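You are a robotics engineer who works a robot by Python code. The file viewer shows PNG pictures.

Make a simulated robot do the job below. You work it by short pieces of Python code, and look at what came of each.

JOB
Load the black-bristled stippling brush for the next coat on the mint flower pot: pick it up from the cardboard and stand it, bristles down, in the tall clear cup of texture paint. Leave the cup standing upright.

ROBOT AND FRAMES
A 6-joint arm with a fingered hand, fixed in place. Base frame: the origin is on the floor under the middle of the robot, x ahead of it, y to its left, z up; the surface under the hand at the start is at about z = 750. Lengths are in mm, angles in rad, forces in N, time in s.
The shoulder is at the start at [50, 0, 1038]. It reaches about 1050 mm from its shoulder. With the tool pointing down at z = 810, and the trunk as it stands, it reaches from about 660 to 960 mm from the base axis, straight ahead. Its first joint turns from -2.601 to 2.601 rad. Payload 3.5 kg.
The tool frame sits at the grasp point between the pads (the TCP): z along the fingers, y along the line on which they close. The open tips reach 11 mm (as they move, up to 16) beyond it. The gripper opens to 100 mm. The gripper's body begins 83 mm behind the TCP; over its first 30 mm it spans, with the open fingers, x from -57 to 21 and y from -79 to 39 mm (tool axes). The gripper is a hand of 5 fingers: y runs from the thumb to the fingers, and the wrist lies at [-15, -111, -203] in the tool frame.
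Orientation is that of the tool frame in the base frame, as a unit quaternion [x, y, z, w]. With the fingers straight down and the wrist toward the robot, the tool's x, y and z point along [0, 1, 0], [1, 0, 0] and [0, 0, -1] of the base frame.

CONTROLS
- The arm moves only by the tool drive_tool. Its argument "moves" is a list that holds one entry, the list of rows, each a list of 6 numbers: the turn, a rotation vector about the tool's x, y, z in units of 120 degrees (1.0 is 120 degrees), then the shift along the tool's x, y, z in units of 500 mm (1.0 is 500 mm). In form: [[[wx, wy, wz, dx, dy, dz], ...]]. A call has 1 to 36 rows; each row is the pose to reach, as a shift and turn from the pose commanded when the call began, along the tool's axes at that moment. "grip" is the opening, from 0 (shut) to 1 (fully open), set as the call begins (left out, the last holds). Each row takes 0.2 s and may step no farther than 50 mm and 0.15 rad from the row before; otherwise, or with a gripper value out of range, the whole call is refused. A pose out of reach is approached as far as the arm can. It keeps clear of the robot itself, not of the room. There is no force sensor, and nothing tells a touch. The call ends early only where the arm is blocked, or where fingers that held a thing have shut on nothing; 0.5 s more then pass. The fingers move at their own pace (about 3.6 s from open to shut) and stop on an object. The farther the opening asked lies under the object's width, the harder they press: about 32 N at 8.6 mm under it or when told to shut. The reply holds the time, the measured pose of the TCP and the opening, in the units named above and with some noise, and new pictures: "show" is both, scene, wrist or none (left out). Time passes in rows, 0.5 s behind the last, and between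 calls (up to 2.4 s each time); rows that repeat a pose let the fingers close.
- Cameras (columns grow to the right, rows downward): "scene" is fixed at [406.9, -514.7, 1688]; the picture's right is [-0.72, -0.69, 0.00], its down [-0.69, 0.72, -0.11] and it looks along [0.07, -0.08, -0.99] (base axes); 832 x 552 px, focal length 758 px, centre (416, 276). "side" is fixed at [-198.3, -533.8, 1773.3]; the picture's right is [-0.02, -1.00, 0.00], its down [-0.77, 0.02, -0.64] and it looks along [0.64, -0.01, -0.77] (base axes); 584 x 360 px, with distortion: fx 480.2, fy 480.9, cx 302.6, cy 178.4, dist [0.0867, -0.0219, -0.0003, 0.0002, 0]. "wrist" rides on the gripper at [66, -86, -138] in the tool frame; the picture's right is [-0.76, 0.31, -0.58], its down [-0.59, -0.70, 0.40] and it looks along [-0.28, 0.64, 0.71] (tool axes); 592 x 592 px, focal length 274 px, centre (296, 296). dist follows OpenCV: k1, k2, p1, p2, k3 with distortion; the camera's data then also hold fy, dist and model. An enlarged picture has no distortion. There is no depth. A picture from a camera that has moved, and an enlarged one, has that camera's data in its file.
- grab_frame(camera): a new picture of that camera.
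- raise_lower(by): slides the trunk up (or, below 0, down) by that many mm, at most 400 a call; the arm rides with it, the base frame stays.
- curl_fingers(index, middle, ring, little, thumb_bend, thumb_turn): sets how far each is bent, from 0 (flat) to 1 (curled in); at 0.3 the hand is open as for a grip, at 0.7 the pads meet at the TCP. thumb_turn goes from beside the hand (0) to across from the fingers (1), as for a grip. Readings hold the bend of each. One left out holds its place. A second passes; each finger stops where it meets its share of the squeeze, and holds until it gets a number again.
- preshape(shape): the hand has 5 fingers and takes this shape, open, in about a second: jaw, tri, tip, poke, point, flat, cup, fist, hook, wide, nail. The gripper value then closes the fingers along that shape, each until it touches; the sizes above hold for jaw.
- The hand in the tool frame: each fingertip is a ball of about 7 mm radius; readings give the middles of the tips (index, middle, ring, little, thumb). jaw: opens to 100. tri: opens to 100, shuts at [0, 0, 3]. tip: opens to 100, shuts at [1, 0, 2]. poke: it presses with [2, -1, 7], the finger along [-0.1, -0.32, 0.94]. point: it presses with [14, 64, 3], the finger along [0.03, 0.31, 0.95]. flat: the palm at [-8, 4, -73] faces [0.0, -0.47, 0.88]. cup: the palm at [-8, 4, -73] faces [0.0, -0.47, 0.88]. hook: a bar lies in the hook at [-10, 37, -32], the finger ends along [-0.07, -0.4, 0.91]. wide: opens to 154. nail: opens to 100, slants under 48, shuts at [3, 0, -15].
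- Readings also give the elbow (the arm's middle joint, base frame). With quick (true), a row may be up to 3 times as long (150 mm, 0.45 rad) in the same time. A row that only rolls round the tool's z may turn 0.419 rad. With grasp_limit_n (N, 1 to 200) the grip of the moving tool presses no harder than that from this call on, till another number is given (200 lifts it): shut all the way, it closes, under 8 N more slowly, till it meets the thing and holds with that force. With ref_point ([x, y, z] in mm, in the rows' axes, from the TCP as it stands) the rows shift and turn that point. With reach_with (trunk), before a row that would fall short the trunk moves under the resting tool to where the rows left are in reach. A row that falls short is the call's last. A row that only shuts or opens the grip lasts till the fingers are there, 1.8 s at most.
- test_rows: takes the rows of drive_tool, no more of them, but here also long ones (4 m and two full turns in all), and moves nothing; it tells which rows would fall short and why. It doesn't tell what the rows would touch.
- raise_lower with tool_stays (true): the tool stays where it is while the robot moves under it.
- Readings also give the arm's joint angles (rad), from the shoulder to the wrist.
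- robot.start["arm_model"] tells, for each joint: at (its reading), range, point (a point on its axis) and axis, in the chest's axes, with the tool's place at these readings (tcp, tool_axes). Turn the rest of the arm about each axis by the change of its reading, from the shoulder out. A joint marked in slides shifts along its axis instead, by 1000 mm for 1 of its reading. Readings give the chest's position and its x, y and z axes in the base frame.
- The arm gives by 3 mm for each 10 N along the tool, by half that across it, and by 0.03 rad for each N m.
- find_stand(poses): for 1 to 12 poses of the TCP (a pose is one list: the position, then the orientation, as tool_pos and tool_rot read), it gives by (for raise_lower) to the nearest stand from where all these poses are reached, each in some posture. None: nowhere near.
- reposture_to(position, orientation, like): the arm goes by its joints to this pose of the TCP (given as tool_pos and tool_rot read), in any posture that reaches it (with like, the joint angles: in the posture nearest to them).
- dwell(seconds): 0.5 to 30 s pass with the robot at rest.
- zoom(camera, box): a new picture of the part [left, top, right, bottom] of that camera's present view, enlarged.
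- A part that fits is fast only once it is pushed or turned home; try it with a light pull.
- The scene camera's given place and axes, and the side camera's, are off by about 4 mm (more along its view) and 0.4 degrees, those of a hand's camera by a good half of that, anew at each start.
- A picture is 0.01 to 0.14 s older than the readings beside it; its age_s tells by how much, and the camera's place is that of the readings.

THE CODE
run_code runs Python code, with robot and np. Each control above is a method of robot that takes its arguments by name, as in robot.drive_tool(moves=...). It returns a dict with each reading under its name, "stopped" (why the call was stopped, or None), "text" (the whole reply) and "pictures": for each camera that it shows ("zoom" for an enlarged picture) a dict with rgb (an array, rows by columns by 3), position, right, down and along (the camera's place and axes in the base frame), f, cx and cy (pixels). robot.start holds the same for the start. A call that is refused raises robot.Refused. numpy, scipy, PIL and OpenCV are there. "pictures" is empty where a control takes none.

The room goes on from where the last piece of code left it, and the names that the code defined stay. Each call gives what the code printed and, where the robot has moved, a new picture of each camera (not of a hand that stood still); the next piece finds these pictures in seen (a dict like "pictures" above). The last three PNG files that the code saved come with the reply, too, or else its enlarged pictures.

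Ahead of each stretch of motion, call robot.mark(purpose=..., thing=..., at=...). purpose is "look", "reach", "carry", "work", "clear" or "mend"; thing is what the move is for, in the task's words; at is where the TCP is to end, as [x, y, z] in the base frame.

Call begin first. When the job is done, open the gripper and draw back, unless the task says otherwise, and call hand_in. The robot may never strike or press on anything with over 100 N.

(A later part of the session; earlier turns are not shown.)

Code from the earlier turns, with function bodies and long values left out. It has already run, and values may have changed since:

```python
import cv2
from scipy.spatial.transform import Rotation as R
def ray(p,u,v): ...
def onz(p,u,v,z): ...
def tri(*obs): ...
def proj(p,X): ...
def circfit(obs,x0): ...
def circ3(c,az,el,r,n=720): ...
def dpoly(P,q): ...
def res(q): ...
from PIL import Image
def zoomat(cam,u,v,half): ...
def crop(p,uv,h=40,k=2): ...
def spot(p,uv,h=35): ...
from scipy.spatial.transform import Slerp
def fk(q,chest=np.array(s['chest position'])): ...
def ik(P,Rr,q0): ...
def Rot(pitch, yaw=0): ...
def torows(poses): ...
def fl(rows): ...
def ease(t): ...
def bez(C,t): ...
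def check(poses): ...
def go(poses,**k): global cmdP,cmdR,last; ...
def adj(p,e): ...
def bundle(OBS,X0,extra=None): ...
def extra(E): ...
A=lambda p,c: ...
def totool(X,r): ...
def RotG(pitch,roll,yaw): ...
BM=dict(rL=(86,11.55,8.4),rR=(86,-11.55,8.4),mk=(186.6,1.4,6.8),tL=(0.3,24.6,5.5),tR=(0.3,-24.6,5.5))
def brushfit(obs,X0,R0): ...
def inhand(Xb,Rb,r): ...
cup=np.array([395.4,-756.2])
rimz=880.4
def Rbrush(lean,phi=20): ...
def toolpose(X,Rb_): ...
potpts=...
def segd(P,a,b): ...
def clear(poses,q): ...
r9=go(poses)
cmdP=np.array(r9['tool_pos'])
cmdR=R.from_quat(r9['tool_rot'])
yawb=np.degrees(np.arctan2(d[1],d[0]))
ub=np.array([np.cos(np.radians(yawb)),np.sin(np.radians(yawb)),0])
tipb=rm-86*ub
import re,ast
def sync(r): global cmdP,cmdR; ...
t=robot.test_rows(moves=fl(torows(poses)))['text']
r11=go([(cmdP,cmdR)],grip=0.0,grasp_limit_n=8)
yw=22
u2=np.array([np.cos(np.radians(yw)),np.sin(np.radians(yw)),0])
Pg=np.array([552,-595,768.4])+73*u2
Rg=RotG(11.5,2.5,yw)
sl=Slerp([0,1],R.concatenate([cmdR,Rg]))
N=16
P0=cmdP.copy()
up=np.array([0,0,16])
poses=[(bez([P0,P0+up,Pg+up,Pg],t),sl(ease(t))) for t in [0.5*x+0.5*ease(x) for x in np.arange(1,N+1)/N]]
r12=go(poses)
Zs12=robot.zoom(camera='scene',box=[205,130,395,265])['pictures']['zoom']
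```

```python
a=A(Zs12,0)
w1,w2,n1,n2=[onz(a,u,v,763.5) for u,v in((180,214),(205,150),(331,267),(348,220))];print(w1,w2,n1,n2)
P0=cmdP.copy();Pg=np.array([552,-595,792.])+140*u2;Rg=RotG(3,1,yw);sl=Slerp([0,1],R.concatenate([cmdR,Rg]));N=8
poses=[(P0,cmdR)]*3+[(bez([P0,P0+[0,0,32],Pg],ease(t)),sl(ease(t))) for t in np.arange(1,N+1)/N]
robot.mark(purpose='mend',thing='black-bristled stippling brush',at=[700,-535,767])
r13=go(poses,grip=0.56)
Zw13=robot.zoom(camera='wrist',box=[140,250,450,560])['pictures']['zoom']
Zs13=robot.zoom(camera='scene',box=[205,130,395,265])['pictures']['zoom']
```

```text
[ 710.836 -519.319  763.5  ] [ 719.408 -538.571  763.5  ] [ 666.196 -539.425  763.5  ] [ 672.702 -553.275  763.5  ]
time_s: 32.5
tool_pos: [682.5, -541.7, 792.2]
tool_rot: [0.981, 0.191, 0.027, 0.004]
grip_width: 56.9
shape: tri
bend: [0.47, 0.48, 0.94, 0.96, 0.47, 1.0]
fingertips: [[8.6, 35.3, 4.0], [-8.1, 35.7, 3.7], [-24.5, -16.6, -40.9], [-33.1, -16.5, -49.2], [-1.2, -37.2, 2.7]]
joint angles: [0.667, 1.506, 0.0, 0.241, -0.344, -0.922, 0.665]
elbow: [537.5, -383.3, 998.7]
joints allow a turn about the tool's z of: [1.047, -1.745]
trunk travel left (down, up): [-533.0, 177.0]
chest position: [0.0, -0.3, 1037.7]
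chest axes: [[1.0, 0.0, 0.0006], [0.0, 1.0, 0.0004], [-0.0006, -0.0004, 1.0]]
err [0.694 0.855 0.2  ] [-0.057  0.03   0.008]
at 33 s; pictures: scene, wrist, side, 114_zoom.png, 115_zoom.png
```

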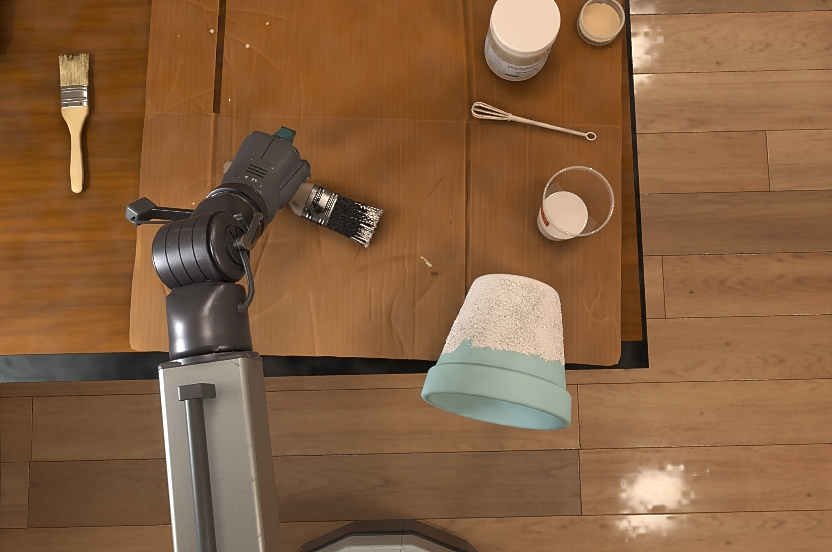

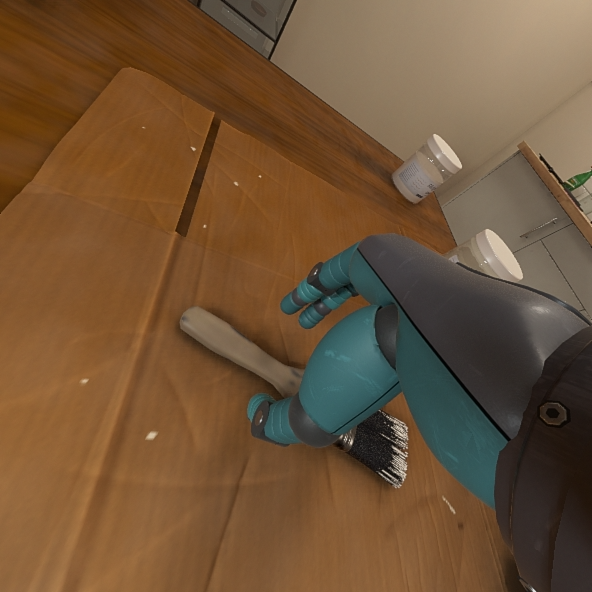

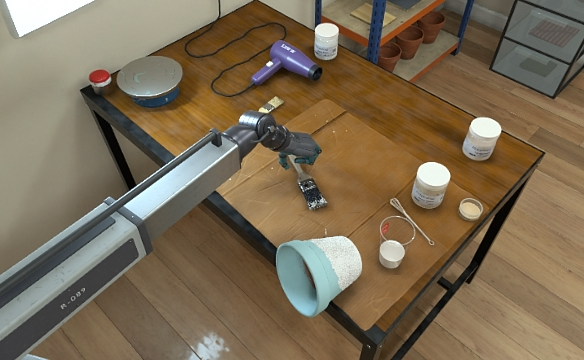

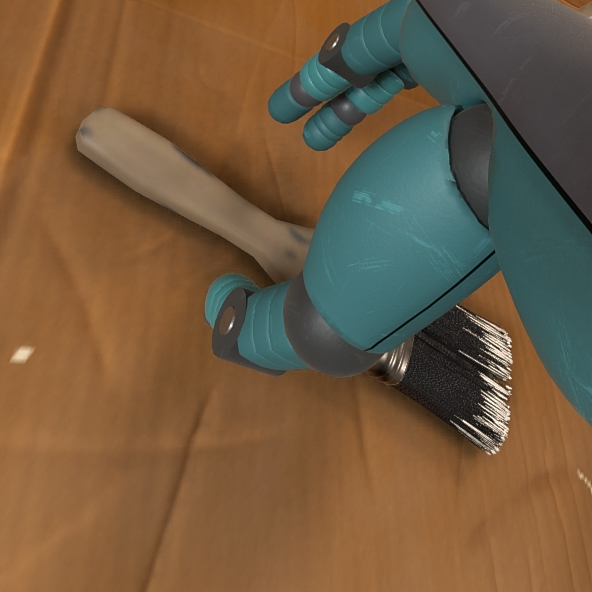

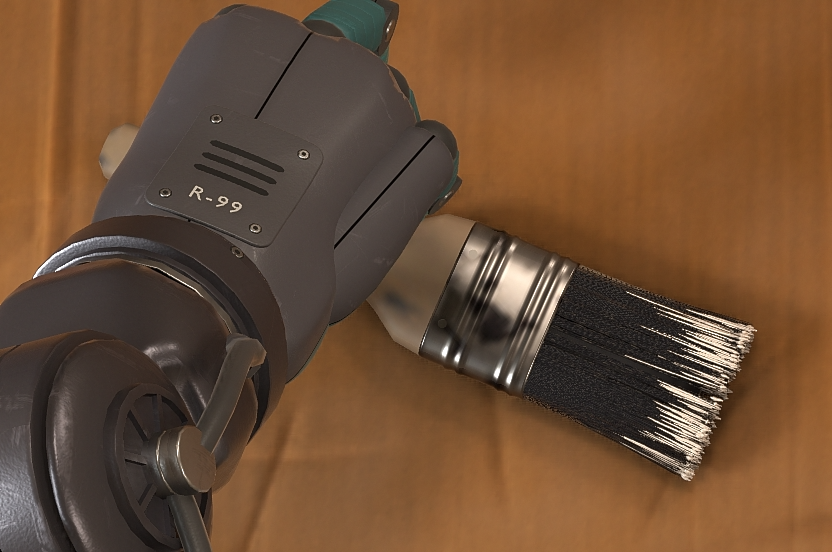

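```python
a=A(Zs13,0);rl=onz(a,442,323,771.5);rr=onz(a,472,254,771.5);rm=(rl+rr)/2
d=(w1+w2)/2-rm;yw=np.degrees(np.arctan2(d[1],d[0]));u2=np.array([np.cos(np.radians(yw)),np.sin(np.radians(yw)),0]);v2=np.cross([0,0,1],u2)
tipb=rm-86*u2;tipb[2]=763.3;print(rl,rr,yw,tipb)
Pg=tipb+160*u2-2.3*v2-np.array([.5,.6,0]);Pg[2]=766.6;Rg=RotG(0.5,0.5,yw-1)
P0=cmdP.copy();sl=Slerp([0,1],R.concatenate([cmdR,Rg]));N=7
poses=[(bez([P0,Pg+[0,0,20],Pg],ease(t)),sl(ease(t))) for t in np.arange(1,N+1)/N]
r14=go(poses,grip=0.29)
print(np.array(r14['tool_pos'])+R.from_quat(r14['tool_rot']).apply(r14['fingertips']))
Za14=robot.zoom(camera='wrist',box=[190,270,350,430])['pictures']['zoom']
if r14['stopped'] is None and abs(r14['tool_pos'][2]-766.6)<1.6:
    r15=go([(cmdP,cmdR)],grip=0.0,grasp_limit_n=9)
    print(np.array(r15['tool_pos'])+R.from_quat(r15['tool_rot']).apply(r15['fingertips']))
    Za15=robot.zoom(camera='wrist',box=[190,270,350,430])['pictures']['zoom']
    Zw15=robot.zoom(camera='wrist',box=[200,260,490,550])['pictures']['zoom']
```

```text
[ 627.876 -550.119  771.5  ] [ 636.152 -571.326  771.5  ] 20.925262783707613 [ 551.686 -591.438  763.3  ]
time_s: 34.2
tool_pos: [700.9, -535.3, 766.3]
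tool_rot: [0.984, 0.176, 0.007, 0.003]
grip_width: 29.1
shape: tri
bend: [0.58, 0.59, 0.94, 0.96, 0.58, 1.0]
fingertips: [[9.4, 22.1, 3.8], [-9.5, 20.9, 3.7], [-24.5, -16.6, -40.9], [-33.1, -16.5, -49.2], [0.1, -22.4, 1.5]]
joint angles: [0.63, 1.477, 0.0, 0.262, -0.419, -0.946, 0.747]
elbow: [566.8, -376.1, 977.0]
joints allow a turn about the tool's z of: [0.698, -1.571]
trunk travel left (down, up): [-533.0, 177.0]
chest position: [-0.1, -0.2, 1037.8]
chest axes: [[1.0, 0.0, 0.0006], [0.0, 1.0, 0.0003], [-0.0006, -0.0003, 1.0]]
err [-0.555  1.742 -0.3  ] [ 0.098 -0.208  0.355]
[[ 717.432 -552.784  762.805]
 [ 699.288 -558.21   762.655]
 [ 671.561 -528.082  806.744]
 [ 663.407 -531.128  814.935]
 [ 693.253 -514.26   764.614]]
time_s: 35.7
tool_pos: [700.8, -535.7, 766.6]
tool_rot: [0.984, 0.176, 0.007, 0.003]
grip_width: 15.9
shape: tri
bend: [0.66, 0.67, 0.96, 1.0, 0.63, 1.0]
fingertips: [[10.2, 11.7, 3.5], [-9.4, 11.5, 2.7], [-23.8, -18.6, -46.0], [-31.4, -18.1, -55.2], [-0.1, -17.3, 2.8]]
joint angles: [0.632, 1.477, 0.0, 0.262, -0.417, -0.946, 0.745]
elbow: [565.0, -377.7, 976.8]
joints allow a turn about the tool's z of: [0.698, -1.571]
trunk travel left (down, up): [-533.0, 177.0]
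chest position: [-0.1, -0.1, 1037.7]
chest axes: [[1.0, 0.0, 0.0007], [0.0, 1.0, 0.0002], [-0.0007, -0.0002, 1.0]]
err [-0.655  1.342  0.   ] [ 0.098 -0.208  0.355]
[[ 714.473 -543.151  763.328]
 [ 696.009 -549.755  763.877]
 [ 671.349 -526.346  812.136]
 [ 664.257 -529.417  821.242]
 [ 694.752 -519.517  763.654]]
at 36 s; pictures: scene, wrist, side, 118_zoom.png, 120_zoom.png, 121_zoom.png
```

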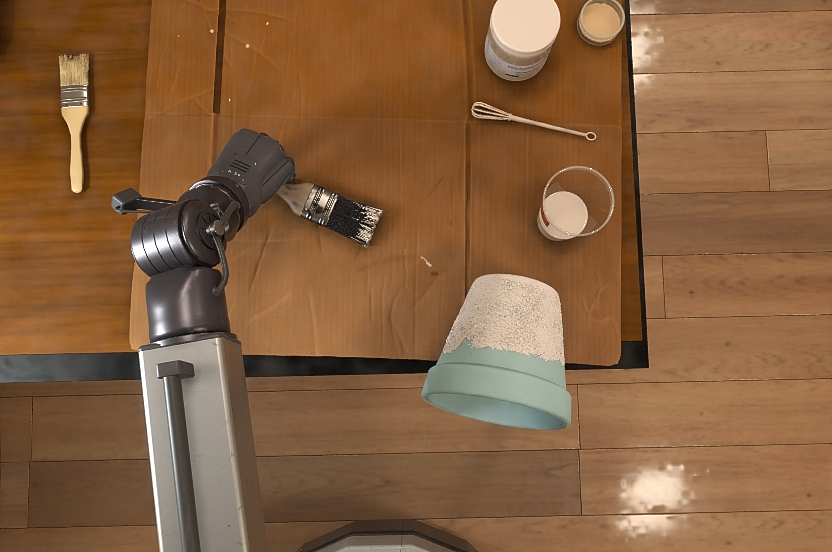

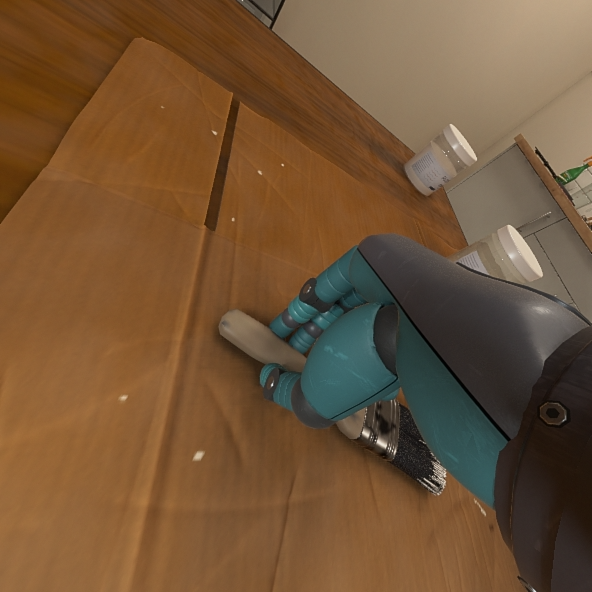

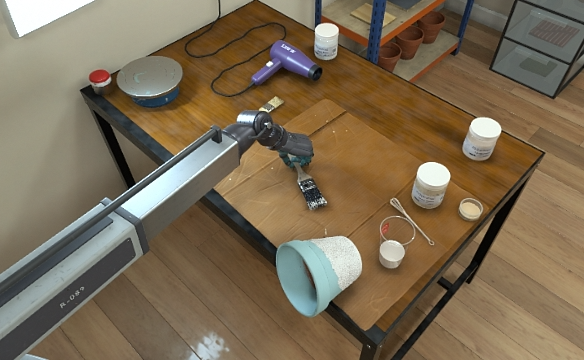

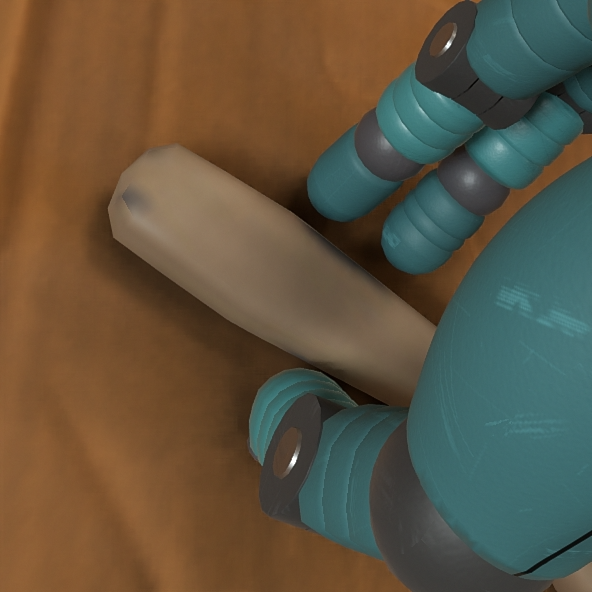

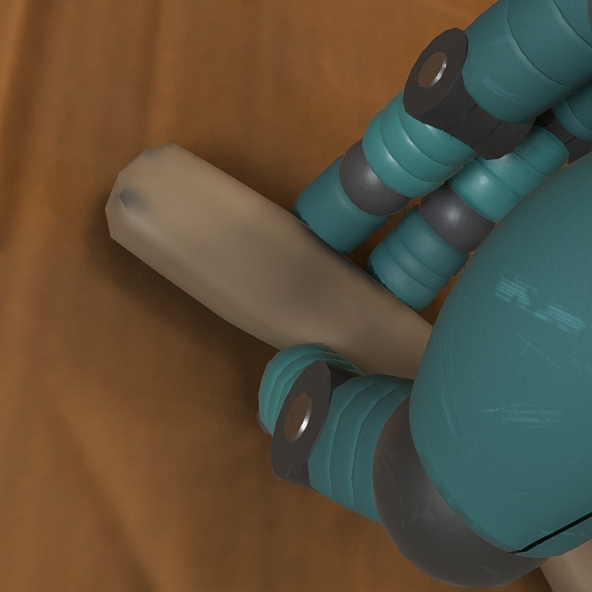

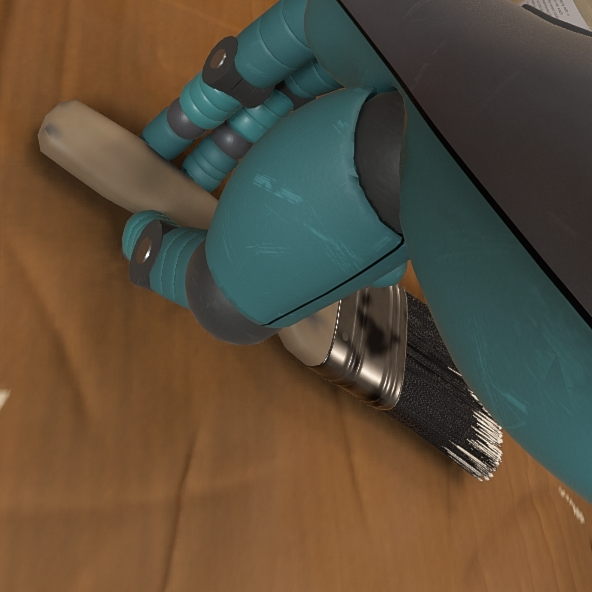

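```python
Tb,Rtb=inhand(tipb,R.from_euler('z',yw,degrees=True),r15)
piv=tipb.copy();piv[2]=755.5;PG=cmdP.copy();RG=cmdR
def pivot(deg,lift=0):
    Q=R.from_rotvec(-v2*np.radians(deg));return piv+Q.apply(PG-piv)+[0,0,lift],Q*RG
N=9
poses=[pivot(28*ease(t),3*ease(t)) for t in np.arange(1,N+1)/N]
clear([poses[-1],pivot(45,3),pivot(55,3),pivot(60,10)],r15['joint angles'])
robot.mark(purpose='carry',thing='black-bristled stippling brush',at=[372,-767,916])
r16=go(poses)
Za16=robot.zoom(camera='wrist',box=[190,270,350,430])['pictures']['zoom']
Zw16=robot.zoom(camera='wrist',box=[200,260,490,550])['pictures']['zoom']
```

```text
tip [ 551.686 -591.438  763.3  ] axes [[ 0.934  0.357  0.   ]
 [-0.357  0.934  0.   ]
 [ 0.     0.     1.   ]]
in tool [-159.219    0.575    1.278] [[ 1.    -0.011  0.013]
 [-0.011 -1.    -0.009]
 [ 0.013  0.008 -1.   ]]
tips in brush [[169.297 -13.037   0.028]
 [149.692 -12.611   0.577]
 [135.019  18.062  48.836]
 [127.298  17.725  57.942]
 [159.317  16.081   0.354]]
[ 679. -546.  843.] [ 548. -593.  766.] [ 0.2   0.12 -0.75  0.57] pot: arm 194 hand 215 brush 136
[ 651. -557.  879.] [ 546. -594.  765.] [ 0.18  0.56 -0.68  0.34] pot: arm 149 hand 159 brush 134
[ 630. -565.  895.] [ 545. -594.  763.] [ 0.16  0.85 -0.67  0.18] pot: arm 117 hand 123 brush 134
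[ 618. -569.  909.] [ 545. -594.  770.] [ 0.16  0.98 -0.69  0.12] pot: arm 106 hand 110 brush 132
time_s: 37.9
tool_pos: [678.9, -546.2, 842.5]
tool_rot: [0.955, 0.168, 0.241, -0.043]
grip_width: 15.2
shape: tri
bend: [0.67, 0.66, 1.0, 1.0, 0.63, 1.0]
fingertips: [[10.2, 11.7, 3.5], [-9.4, 11.5, 2.7], [-22.7, -18.9, -54.2], [-32.1, -17.2, -63.5], [-0.1, -17.3, 2.8]]
joint angles: [0.775, 1.536, 0.0, 0.204, 0.119, -0.754, 0.562]
elbow: [469.0, -410.4, 1015.0]
joints allow a turn about the tool's z of: [1.396, -1.92]
trunk travel left (down, up): [-533.0, 177.0]
chest position: [-0.2, -0.4, 1037.7]
chest axes: [[1.0, 0.0, 0.0007], [0.0, 1.0, 0.0005], [-0.0007, -0.0005, 1.0]]
err [-0.269 -0.636 -0.596] [-0.018  0.161  0.164]
at 38 s; pictures: scene, wrist, side, 124_zoom.png, 125_zoom.png
```

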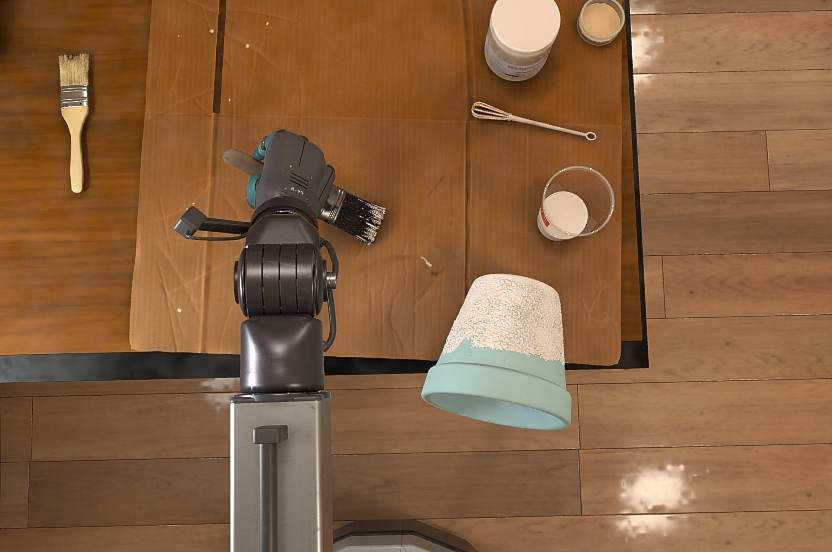

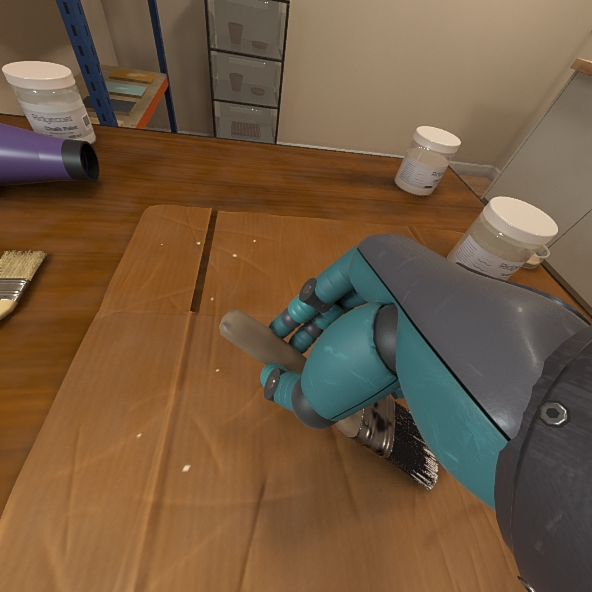

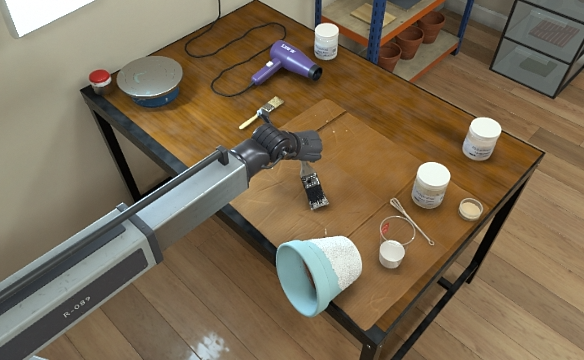

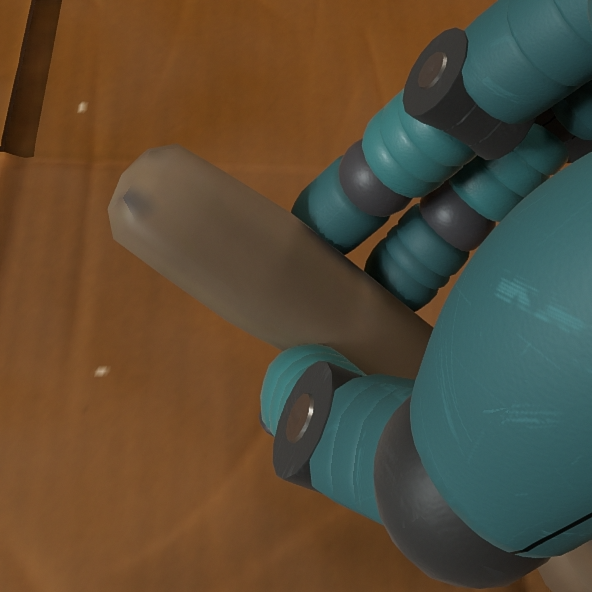

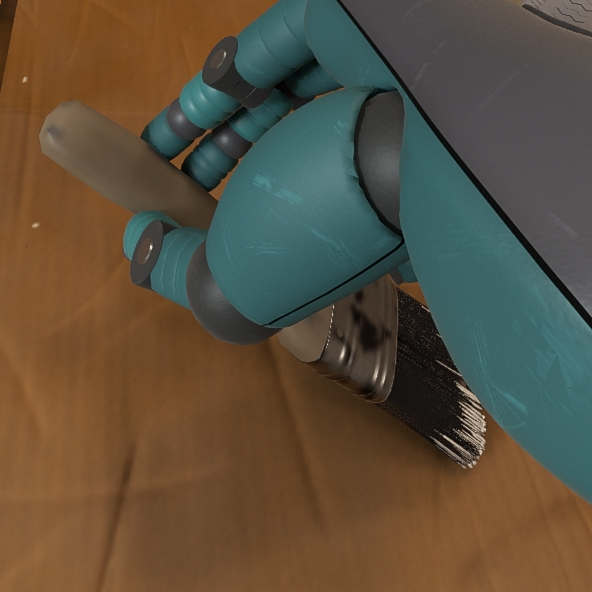

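```python
Zd16=robot.zoom(camera='side',box=[285,152,340,215])['pictures']['zoom']
Zs16=robot.zoom(camera='scene',box=[215,135,395,255])['pictures']['zoom']
from scipy.interpolate import PchipInterpolator
def keypath(keys,N):
    K=np.array(keys,float);f=PchipInterpolator(K[:,0],K[:,1:])
    return [f(ease(t)) for t in np.arange(1,N+1)/N]
def pivot2(deg,dx,dy,dz):
    p,r=pivot(deg);return p+[dx,dy,dz],r
poses=[pivot2(*k) for k in keypath([[0,28,0,0,3],[.35,48,0,0,4],[.65,66,0,-10,50],[1,82,-15,-35,120]],16)]
print(check(poses));clear(poses,r16['joint angles'])
```

```text
(np.float64(30.0565405676547), 0.10164332474086105)
[ 678. -546.  845.] [ 548. -593.  766.] [ 0.2   0.13 -0.75  0.56] pot: arm 193 hand 213 brush 136
[ 676. -547.  849.] [ 548. -593.  766.] [ 0.2   0.18 -0.74  0.54] pot: arm 189 hand 207 brush 136
[ 672. -548.  855.] [ 548. -594.  766.] [ 0.19  0.24 -0.72  0.51] pot: arm 182 hand 199 brush 135
[ 666. -551.  863.] [ 547. -594.  766.] [ 0.19  0.34 -0.71  0.46] pot: arm 172 hand 187 brush 135
[ 658. -554.  872.] [ 547. -594.  765.] [ 0.18  0.45 -0.69  0.4 ] pot: arm 160 hand 172 brush 135
[ 648. -557.  882.] [ 546. -594.  765.] [ 0.17  0.59 -0.68  0.33] pot: arm 146 hand 156 brush 134
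[ 637. -562.  894.] [ 546. -595.  768.] [ 0.17  0.74 -0.68  0.25] pot: arm 132 hand 139 brush 133
[ 624. -570.  916.] [ 545. -598.  781.] [ 0.16  0.89 -0.69  0.18] pot: arm 123 hand 129 brush 129
[ 611. -579.  942.] [ 545. -602.  799.] [ 0.16  1.02 -0.72  0.13] pot: arm 120 hand 125 brush 127
[ 599. -588.  963.] [ 544. -606.  815.] [ 0.16  1.13 -0.75  0.09] pot: arm 119 hand 124 brush 125
[ 587. -597.  982.] [ 542. -611.  830.] [ 0.16  1.22 -0.78  0.07] pot: arm 119 hand 124 brush 124
[ 574. -605.  999.] [ 539. -617.  844.] [ 0.16  1.29 -0.8   0.06] pot: arm 121 hand 127 brush 122
[ 564. -613. 1014.] [ 535. -622.  857.] [ 0.17  1.34 -0.82  0.05] pot: arm 125 hand 131 brush 121
[ 555. -619. 1025.] [ 532. -626.  867.] [ 0.17  1.38 -0.84  0.05] pot: arm 129 hand 135 brush 121
[ 550. -623. 1032.] [ 530. -629.  874.] [ 0.17  1.4  -0.85  0.05] pot: arm 131 hand 139 brush 122
[ 548. -625. 1035.] [ 529. -630.  877.] [ 0.17  1.41 -0.86  0.05] pot: arm 133 hand 140 brush 122
at 38 s; pictures: 127_zoom.png, 128_zoom.png
```

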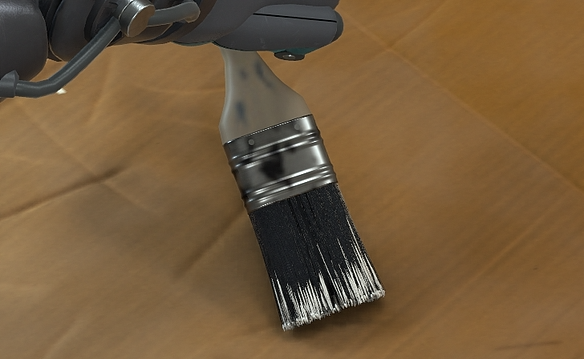

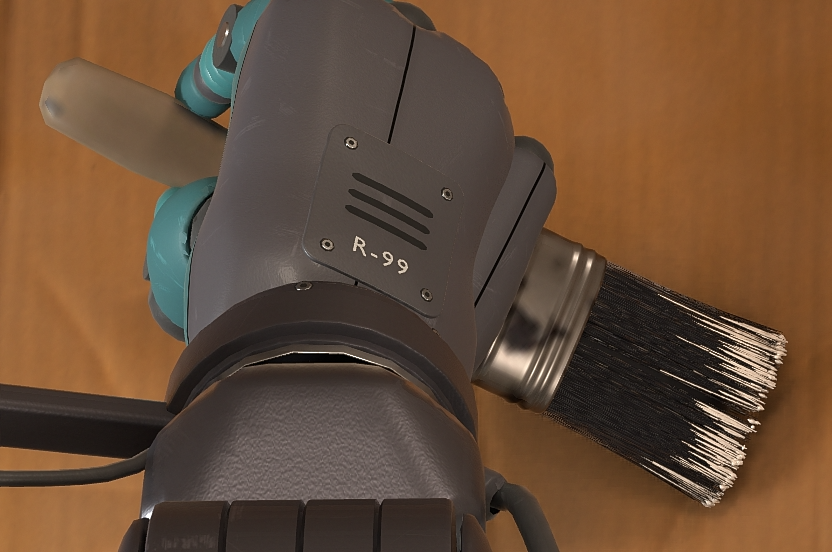

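```python
X,e=tri((A(Za14,2),129,200),(A(Zs13,0),104,162));BM['em']=R.from_euler('z',yw,degrees=True).inv().apply(X-tipb);print(BM['em'],e)
X,e=tri((A(Zw15,2),489,477),(A(Zs13,0),689,478));print('tL',R.from_euler('z',yw,degrees=True).inv().apply(X-tipb),e)
a,b,c=A(Zs16,0),A(Zd16,1),A(Zw16,2)
Rt=R.from_quat(r16['tool_rot'])
Xb,Rb=brushfit([('rL',b,251,143),('rR',b,298,126),('rL',c,340,333),('tL',a,712,505),('tL',b,284,328),('tL',c,472,467),('tR',a,785,338),('tR',b,384,293),('em',a,53,107),('em',A(Za16,2),130,202)],tipb,Rt*Rtb)
_=inhand(Xb,Rb,r16)
```

```text
[201.159   5.439   2.802] [0.4, 0.4]
tL [-0.279 25.525  3.128] [0.3, 0.3]
res [1.112 1.327 1.761 1.417 0.494 1.219 0.672 0.267 1.074 1.365]
tip [ 552.429 -594.379  759.668] axes [[ 0.788  0.322  0.525]
 [-0.365  0.931 -0.022]
 [-0.496 -0.174  0.851]]
in tool [-158.422    2.182    8.67 ] [[ 0.998 -0.034 -0.058]
 [-0.033 -0.999  0.009]
 [-0.058 -0.007 -0.998]]
tips in brush [[168.223 -15.149  -4.717]
 [148.72  -14.307  -2.776]
 [139.767  16.01   55.012]
 [130.87   14.54   64.831]
 [158.961  14.169  -3.217]]
at 38 s; pictures: none, as the robot has not moved
```

```python
Tb=cmdR.inv().apply(Xb-cmdP);Rtb=cmdR.inv()*Rb;X16=Xb.copy();R16=Rb
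def bp(deg,dx,dy,z):
    return toolpose([X16[0]+dx,X16[1]+dy,z],R.from_rotvec(-v2*np.radians(deg-31.7))*R16)
poses=[bp(*k) for k in keypath([[0,31.7,0,0,759.7],[.38,55,2,0,758.5],[.68,75,0,-10,812],[1,89,-15,-35,880]],16)]
print(check(poses));clear(poses[4:],r16['joint angles'])
q=r16['joint angles'];m=[]
for p,r in poses:
    q=ik(p,r,q);pts=fk(q)[2];m.append(segd(potpts,pts[1],pts[5]))
if min(m)>108:
    r17=go(poses)
    Za17=robot.zoom(camera='wrist',box=[190,270,350,430])['pictures']['zoom']
    Zw17=robot.zoom(camera='wrist',box=[200,260,490,550])['pictures']['zoom']
```

```text
(np.float64(33.87289415689229), 0.11390690417914537)
[ 658. -554.  872.] [ 554. -594.  759.] [ 0.18  0.47 -0.68  0.39] pot: arm 158 hand 170 brush 143
[ 648. -558.  882.] [ 554. -594.  759.] [ 0.17  0.62 -0.67  0.31] pot: arm 142 hand 151 brush 143
[ 636. -563.  892.] [ 554. -595.  759.] [ 0.17  0.79 -0.67  0.22] pot: arm 125 hand 131 brush 143
[ 621. -571.  914.] [ 554. -597.  772.] [ 0.16  0.96 -0.69  0.13] pot: arm 112 hand 118 brush 140
[ 605. -580.  942.] [ 553. -600.  793.] [ 0.16  1.11 -0.72  0.08] pot: arm 108 hand 112 brush 136
[ 591. -590.  967.] [ 552. -605.  813.] [ 0.16  1.23 -0.76  0.05] pot: arm 108 hand 112 brush 133
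[ 578. -599.  986.] [ 550. -609.  830.] [ 0.16  1.31 -0.79  0.03] pot: arm 109 hand 113 brush 132
[ 565. -608. 1004.] [ 547. -615.  845.] [ 0.16  1.38 -0.81  0.02] pot: arm 112 hand 117 brush 130
[ 555. -616. 1018.] [ 543. -620.  859.] [ 0.16  1.43 -0.84  0.02] pot: arm 117 hand 122 brush 130
[ 547. -622. 1029.] [ 540. -625.  870.] [ 0.17  1.46 -0.85  0.03] pot: arm 121 hand 128 brush 130
[ 542. -626. 1037.] [ 538. -628.  877.] [ 0.17  1.47 -0.86  0.03] pot: arm 125 hand 132 brush 130
[ 540. -628. 1039.] [ 537. -629.  880.] [ 0.17  1.48 -0.87  0.03] pot: arm 127 hand 134 brush 131
at 38 s; pictures: none, as the robot has not moved
```

```python
poses=[bp(*k) for k in keypath([[0,31.7,0,0,759.7],[.36,53,2,0,758.7],[.68,74,6,-10,826],[1,89,-10,-35,890]],16)]
q=r16['joint angles'];m=[]
for p,r in poses:
    q=ik(p,r,q);pts=fk(q)[2];m.append(segd(potpts,pts[1],pts[5]))
print(check(poses),np.round(m))
if min(m)>116:
    r17=go(poses)
    Za17=robot.zoom(camera='wrist',box=[190,270,350,430])['pictures']['zoom']
    Zw17=robot.zoom(camera='wrist',box=[200,260,490,550])['pictures']['zoom']
    Zs17=robot.zoom(camera='scene',box=[340,110,480,230])['pictures']['zoom']
```

```text
(np.float64(36.60850460631083), 0.11168932031666731) [193. 188. 181. 172. 159. 144. 129. 122. 123. 125. 126. 127. 130. 133.
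 135. 135.]
time_s: 41.3
tool_pos: [544.9, -628.0, 1048.5]
tool_rot: [0.722, 0.125, 0.669, -0.126]
grip_width: 14.8
shape: tri
bend: [0.66, 0.67, 1.0, 1.0, 0.63, 1.0]
fingertips: [[8.2, 11.5, 2.4], [-9.4, 11.5, 2.7], [-22.7, -18.9, -54.2], [-32.1, -17.2, -63.5], [-0.1, -17.3, 2.8]]
joint angles: [1.148, 1.59, 0.0, 0.171, 1.461, -0.862, 0.052]
elbow: [275.0, -501.9, 1049.5]
joints allow a turn about the tool's z of: [2.094, -1.92]
trunk travel left (down, up): [-533.0, 177.0]
chest position: [-0.6, -0.7, 1037.7]
chest axes: [[1.0, 0.0, 0.0012], [0.0, 1.0, 0.0007], [-0.0012, -0.0007, 1.0]]
err [-0.369 -0.061 -0.862] [-0.108 -0.037  0.082]
at 41 s; pictures: scene, wrist, side, 130_zoom.png, 131_zoom.png, 132_zoom.png
```

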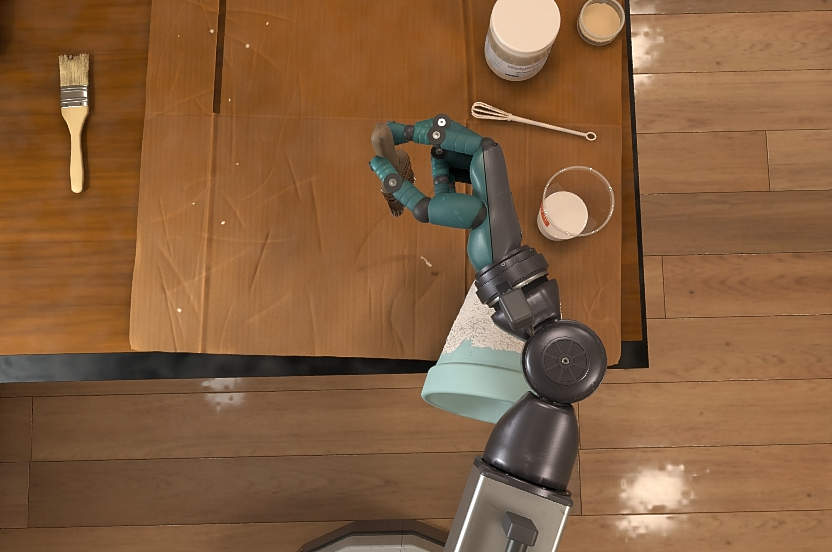

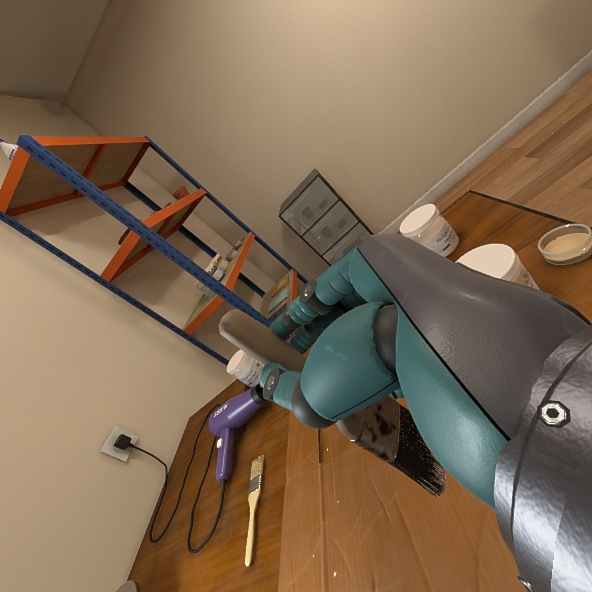

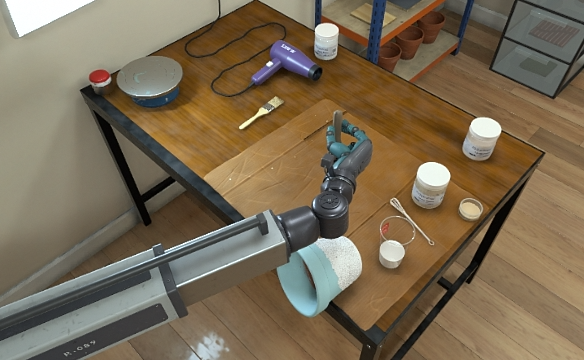

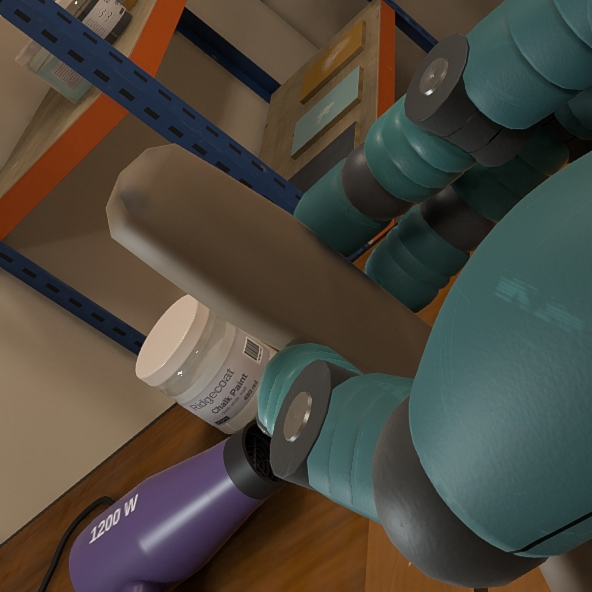

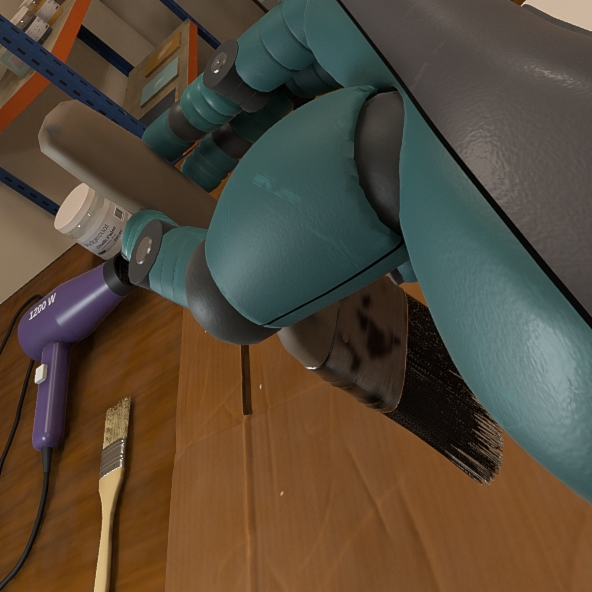

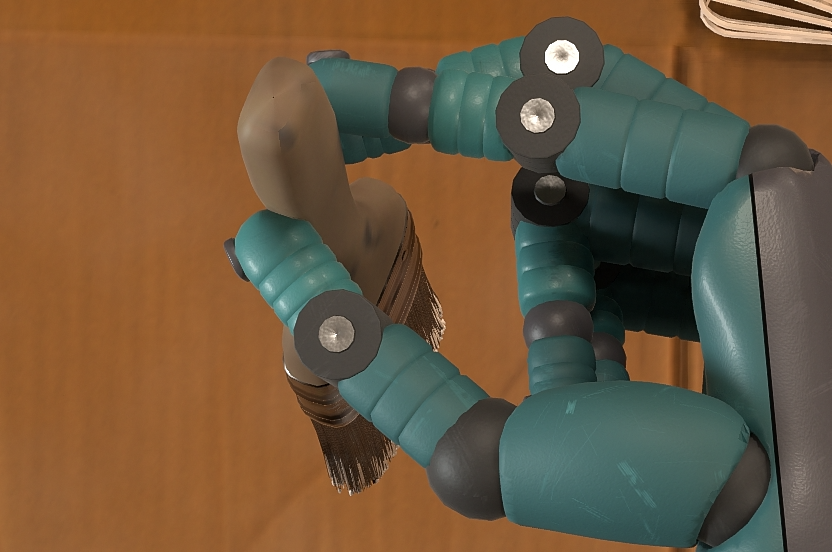

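```python
BM['tL']=(-0.3,25.5,3.1);BM['tLc']=(0,25.3,1.0);BM['tR']=(0,-24.6,3.5)
BM['th']=(159.3,16.08,0.35)
a,c=A(Zs17,0),A(Zw17,2);Rt=R.from_quat(r17['tool_rot'])
print(tri((a,350,491),(c,488,483)),tri((a,287,138),(A(Za17,2),126,200)))
Xb,Rb=brushfit([('tLc',a,350,491),('tL',c,488,483),('tR',a,444,328),('em',a,287,138),('em',A(Za17,2),126,200)],cmdP+cmdR.apply(Tb),Rt*Rtb)
T_,R_=inhand(Xb,Rb,r17)
T0,R0=inhand(tipb,R.from_euler('z',yw,degrees=True),r15)
Tb=T0+[0,0,-1];Rtb=R0
Pe,Re=toolpose([*cup,900],Rbrush(3,21));P0=cmdP.copy()
sl=Slerp([0,1],R.concatenate([cmdR,Re]));N=13
poses=[(bez([P0,(P0+Pe)/2+[10,-10,30],Pe],ease(t)),sl(ease(t))) for t in np.arange(1,N+1)/N]
print(check(poses));clear(poses[::2],r17['joint angles'])
if np.linalg.norm(T_-T0)<7:
    r18=go(poses)
    Zs18=robot.zoom(camera='scene',box=[520,120,660,250])['pictures']['zoom']
    Zd18=robot.zoom(camera='side',box=[365,165,445,275])['pictures']['zoom']
    Zw18=robot.zoom(camera='wrist',box=[320,380,500,560])['pictures']['zoom']
```

```text
(array([ 525.048, -605.302,  886.345]), [0.4, 0.4]) (array([ 546.141, -619.611, 1091.442]), [0.1, 0.1])
res [2.232 1.314 3.392 0.104 0.24 ]
tip [ 532.361 -626.848  890.645] axes [[ 0.09   0.014  0.996]
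 [-0.301  0.953  0.014]
 [-0.949 -0.301  0.09 ]]
in tool [-158.325   -3.136    0.281] [[ 1.     0.004  0.016]
 [ 0.003 -0.999  0.05 ]
 [ 0.016 -0.05  -0.999]]
tips in brush [[166.594 -13.986  -0.122]
 [149.002 -14.027  -0.71 ]
 [134.66   13.428  57.421]
 [125.117  11.232  66.469]
 [158.187  14.771   0.791]]
tip [ 551.686 -591.438  763.3  ] axes [[ 0.934  0.357  0.   ]
 [-0.357  0.934  0.   ]
 [ 0.     0.     1.   ]]
in tool [-159.219    0.575    1.278] [[ 1.    -0.011  0.013]
 [-0.011 -1.    -0.009]
 [ 0.013  0.008 -1.   ]]
tips in brush [[169.297 -13.037   0.028]
 [149.692 -12.611   0.577]
 [135.019  18.062  48.836]
 [127.298  17.725  57.942]
 [159.317  16.081   0.354]]
(np.float64(23.94226157604806), 0.015954630506504627)
[ 543. -631. 1051.] [ 532. -632.  892.] [ 0.17  1.47 -0.87  0.05] pot: arm 136 hand 145 brush 130
[ 526. -648. 1058.] [ 517. -649.  899.] [ 0.18  1.48 -0.9   0.06] pot: arm 142 hand 153 brush 122
[ 497. -676. 1066.] [ 493. -676.  907.] [ 0.2   1.51 -0.96  0.05] pot: arm 152 hand 168 brush 111
[ 461. -707. 1069.] [ 462. -705.  910.] [ 0.22  1.55 -1.02  0.05] pot: arm 164 hand 186 brush 104
[ 425. -735. 1067.] [ 430. -731.  908.] [ 0.24  1.59 -1.08  0.03] pot: arm 175 hand 203 brush 102
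[ 397. -754. 1062.] [ 405. -749.  903.] [ 0.25  1.61 -1.12  0.02] pot: arm 184 hand 215 brush 103
[ 386. -761. 1059.] [ 395. -756.  900.] [ 0.25  1.62 -1.13  0.02] pot: arm 187 hand 219 brush 105
time_s: 45.0
tool_pos: [385.9, -759.9, 1059.8]
tool_rot: [0.674, 0.118, 0.717, -0.134]
grip_width: 11.7
shape: tri
bend: [0.66, 0.67, 1.0, 1.0, 0.64, 1.0]
fingertips: [[10.1, 11.2, 3.0], [-9.1, 11.0, 3.7], [-22.7, -18.9, -54.2], [-32.1, -17.2, -63.5], [-1.0, -18.1, 2.5]]
joint angles: [1.421, 1.564, 0.0, 0.255, 1.62, -1.134, 0.019]
elbow: [146.0, -629.4, 1033.8]
joints allow a turn about the tool's z of: [1.222, -1.047]
trunk travel left (down, up): [-533.0, 177.0]
chest position: [-1.9, -1.2, 1037.2]
chest axes: [[1.0, 0.0, 0.0015], [0.0, 1.0, 0.001], [-0.0015, -0.001, 1.0]]
err [-0.008  1.232  0.94 ] [-0.038  0.054  0.004]
at 45 s; pictures: scene, wrist, side, 135_zoom.png, 136_zoom.png, 137_zoom.png
```

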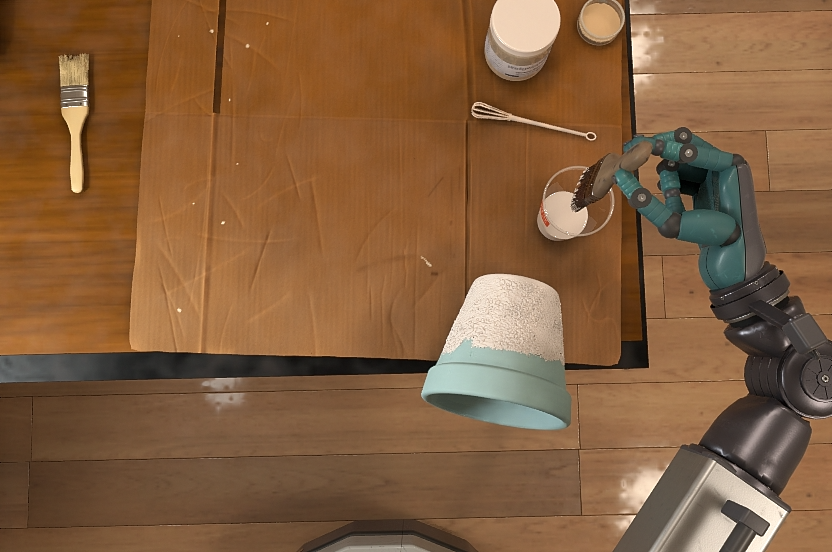

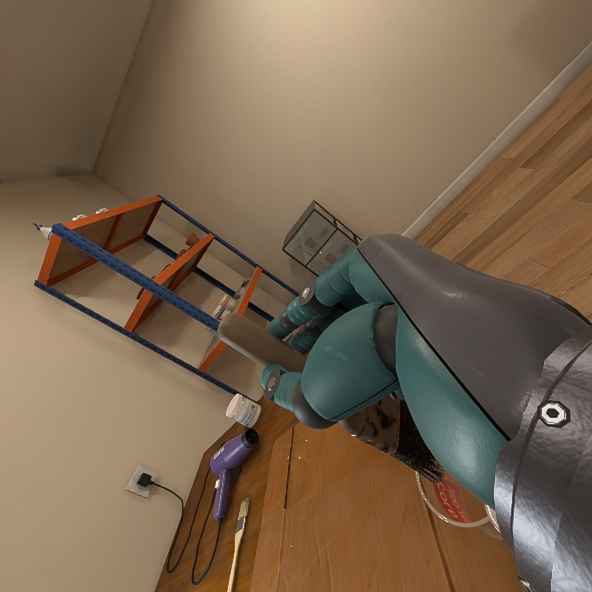

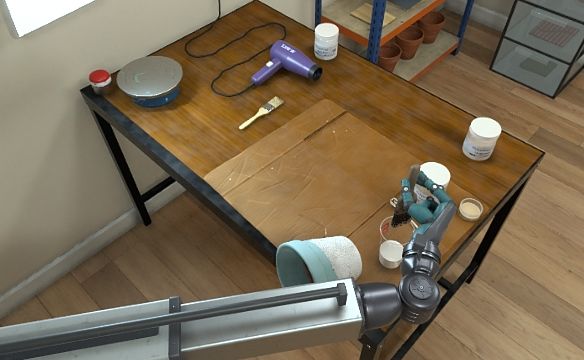

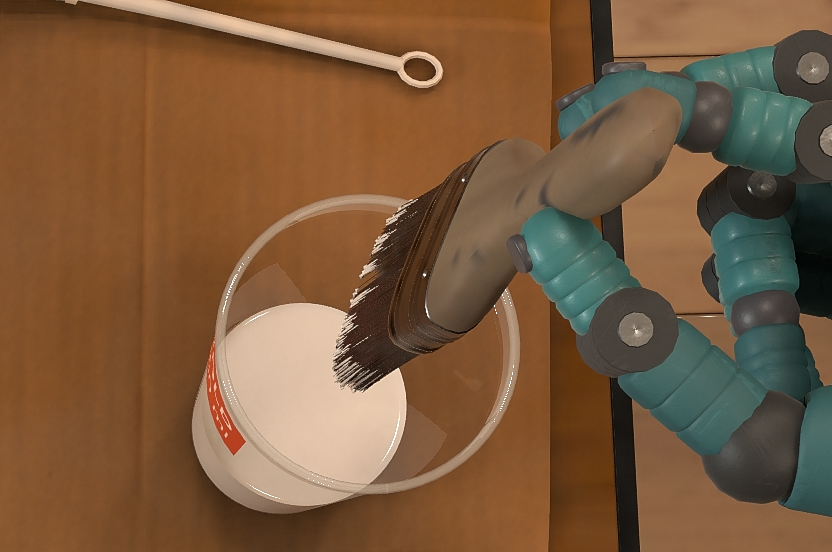

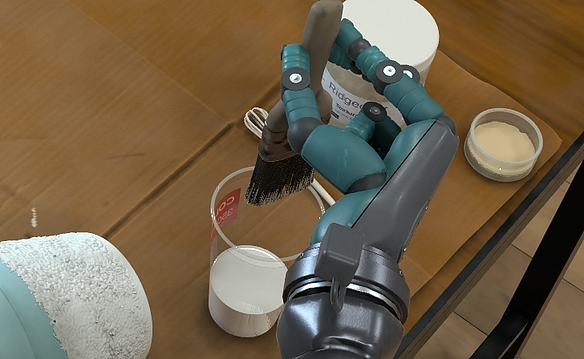

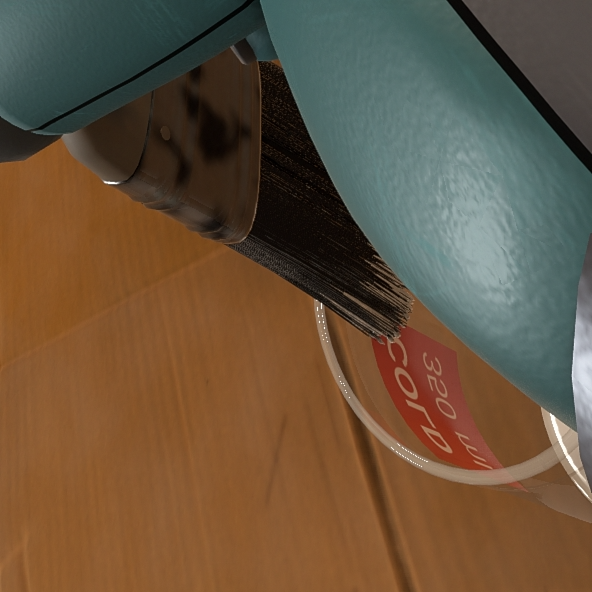

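```python
BM.update(rLb=(86,11.55,-7.8),rRb=(86,-11.55,-7.8),rL=(86,11.55,7.8),rR=(86,-11.55,7.8),tLb=(0.3,24,-5.5),tRb=(0.3,-24.6,-5.5))
a,b,c=A(Zs18,0),A(Zd18,1),A(Zw18,2);Rt=R.from_quat(r18['tool_rot'])
print(tri((a,356,391),(b,254,205),(c,393,340)))
Xb,Rb=brushfit([('rLb',a,425,274),('rRb',a,464,180),('tLb',a,336,378),('tRb',a,407,201),('tL',a,358,390),('tL',b,256,205),('tR',b,313,180),('rL',c,166,133),('tL',c,393,340)],cmdP+cmdR.apply(Tb),Rt*Rtb)
T_,R_=inhand(Xb,Rb,r18)
print('rim by wrist',[round(float(np.linalg.norm(onz(c,u,v,rimz)[:2]-cup)),1) for u,v in((318,305),(340,378),(380,436),(430,467),(490,479),(550,459))])
def brushwire():
    L=[]
    for u,hv,hw in((0,25,7),(58,21.5,7.8),(91,21.8,7.8),(127,7.6,6),(178,10.5,7),(202,8.5,5.5)):
        t=np.linspace(0,2*np.pi,40);L.append(np.c_[np.full(40,u),hv*np.sign(np.cos(t))*abs(np.cos(t))**.45,hw*np.sign(np.sin(t))*abs(np.sin(t))**.45])
    return L
def overlay(p,Xb,Rb,name):
    im=p['rgb'].copy()
    for L in brushwire():cv2.polylines(im,[np.round(proj(p,Xb+Rb.apply(L))).astype(np.int32)],True,(0,255,0),1)
    t=np.linspace(0,2*np.pi,80);cv2.polylines(im,[np.round(proj(p,np.c_[cup[0]+38.8*np.cos(t),cup[1]+38.8*np.sin(t),np.full(80,rimz)])).astype(np.int32)],True,(0,120,255),1)
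    Image.fromarray(im).save(name)
overlay(a,Xb,Rb,'o1.png');overlay(b,Xb,Rb,'o2.png');overlay(c,Xb,Rb,'o3.png')
```

```text
(array([ 389.348, -741.067,  898.178]), [1.5, 2.6, 1.1])
res [1.077 0.724 1.271 2.451 1.297 4.608 1.594 1.848 1.01 ]
tip [ 400.673 -762.953  899.843] axes [[-0.072  0.046  0.996]
 [-0.382  0.921 -0.07 ]
 [-0.921 -0.386 -0.049]]
in tool [-160.344    9.872    2.53 ] [[ 0.997 -0.08   0.012]
 [-0.079 -0.996 -0.04 ]
 [ 0.015  0.039 -0.999]]
tips in brush [[169.785 -14.869   2.188]
 [150.673 -13.174   1.188]
 [138.801  19.981  57.678]
 [129.183  19.402  66.892]
 [161.057  15.216   1.39 ]]
rim by wrist [34.6, 34.8, 36.3, 37.0, 38.4, 39.3]
at 45 s; pictures: o1.png, o2.png, o3.png
```

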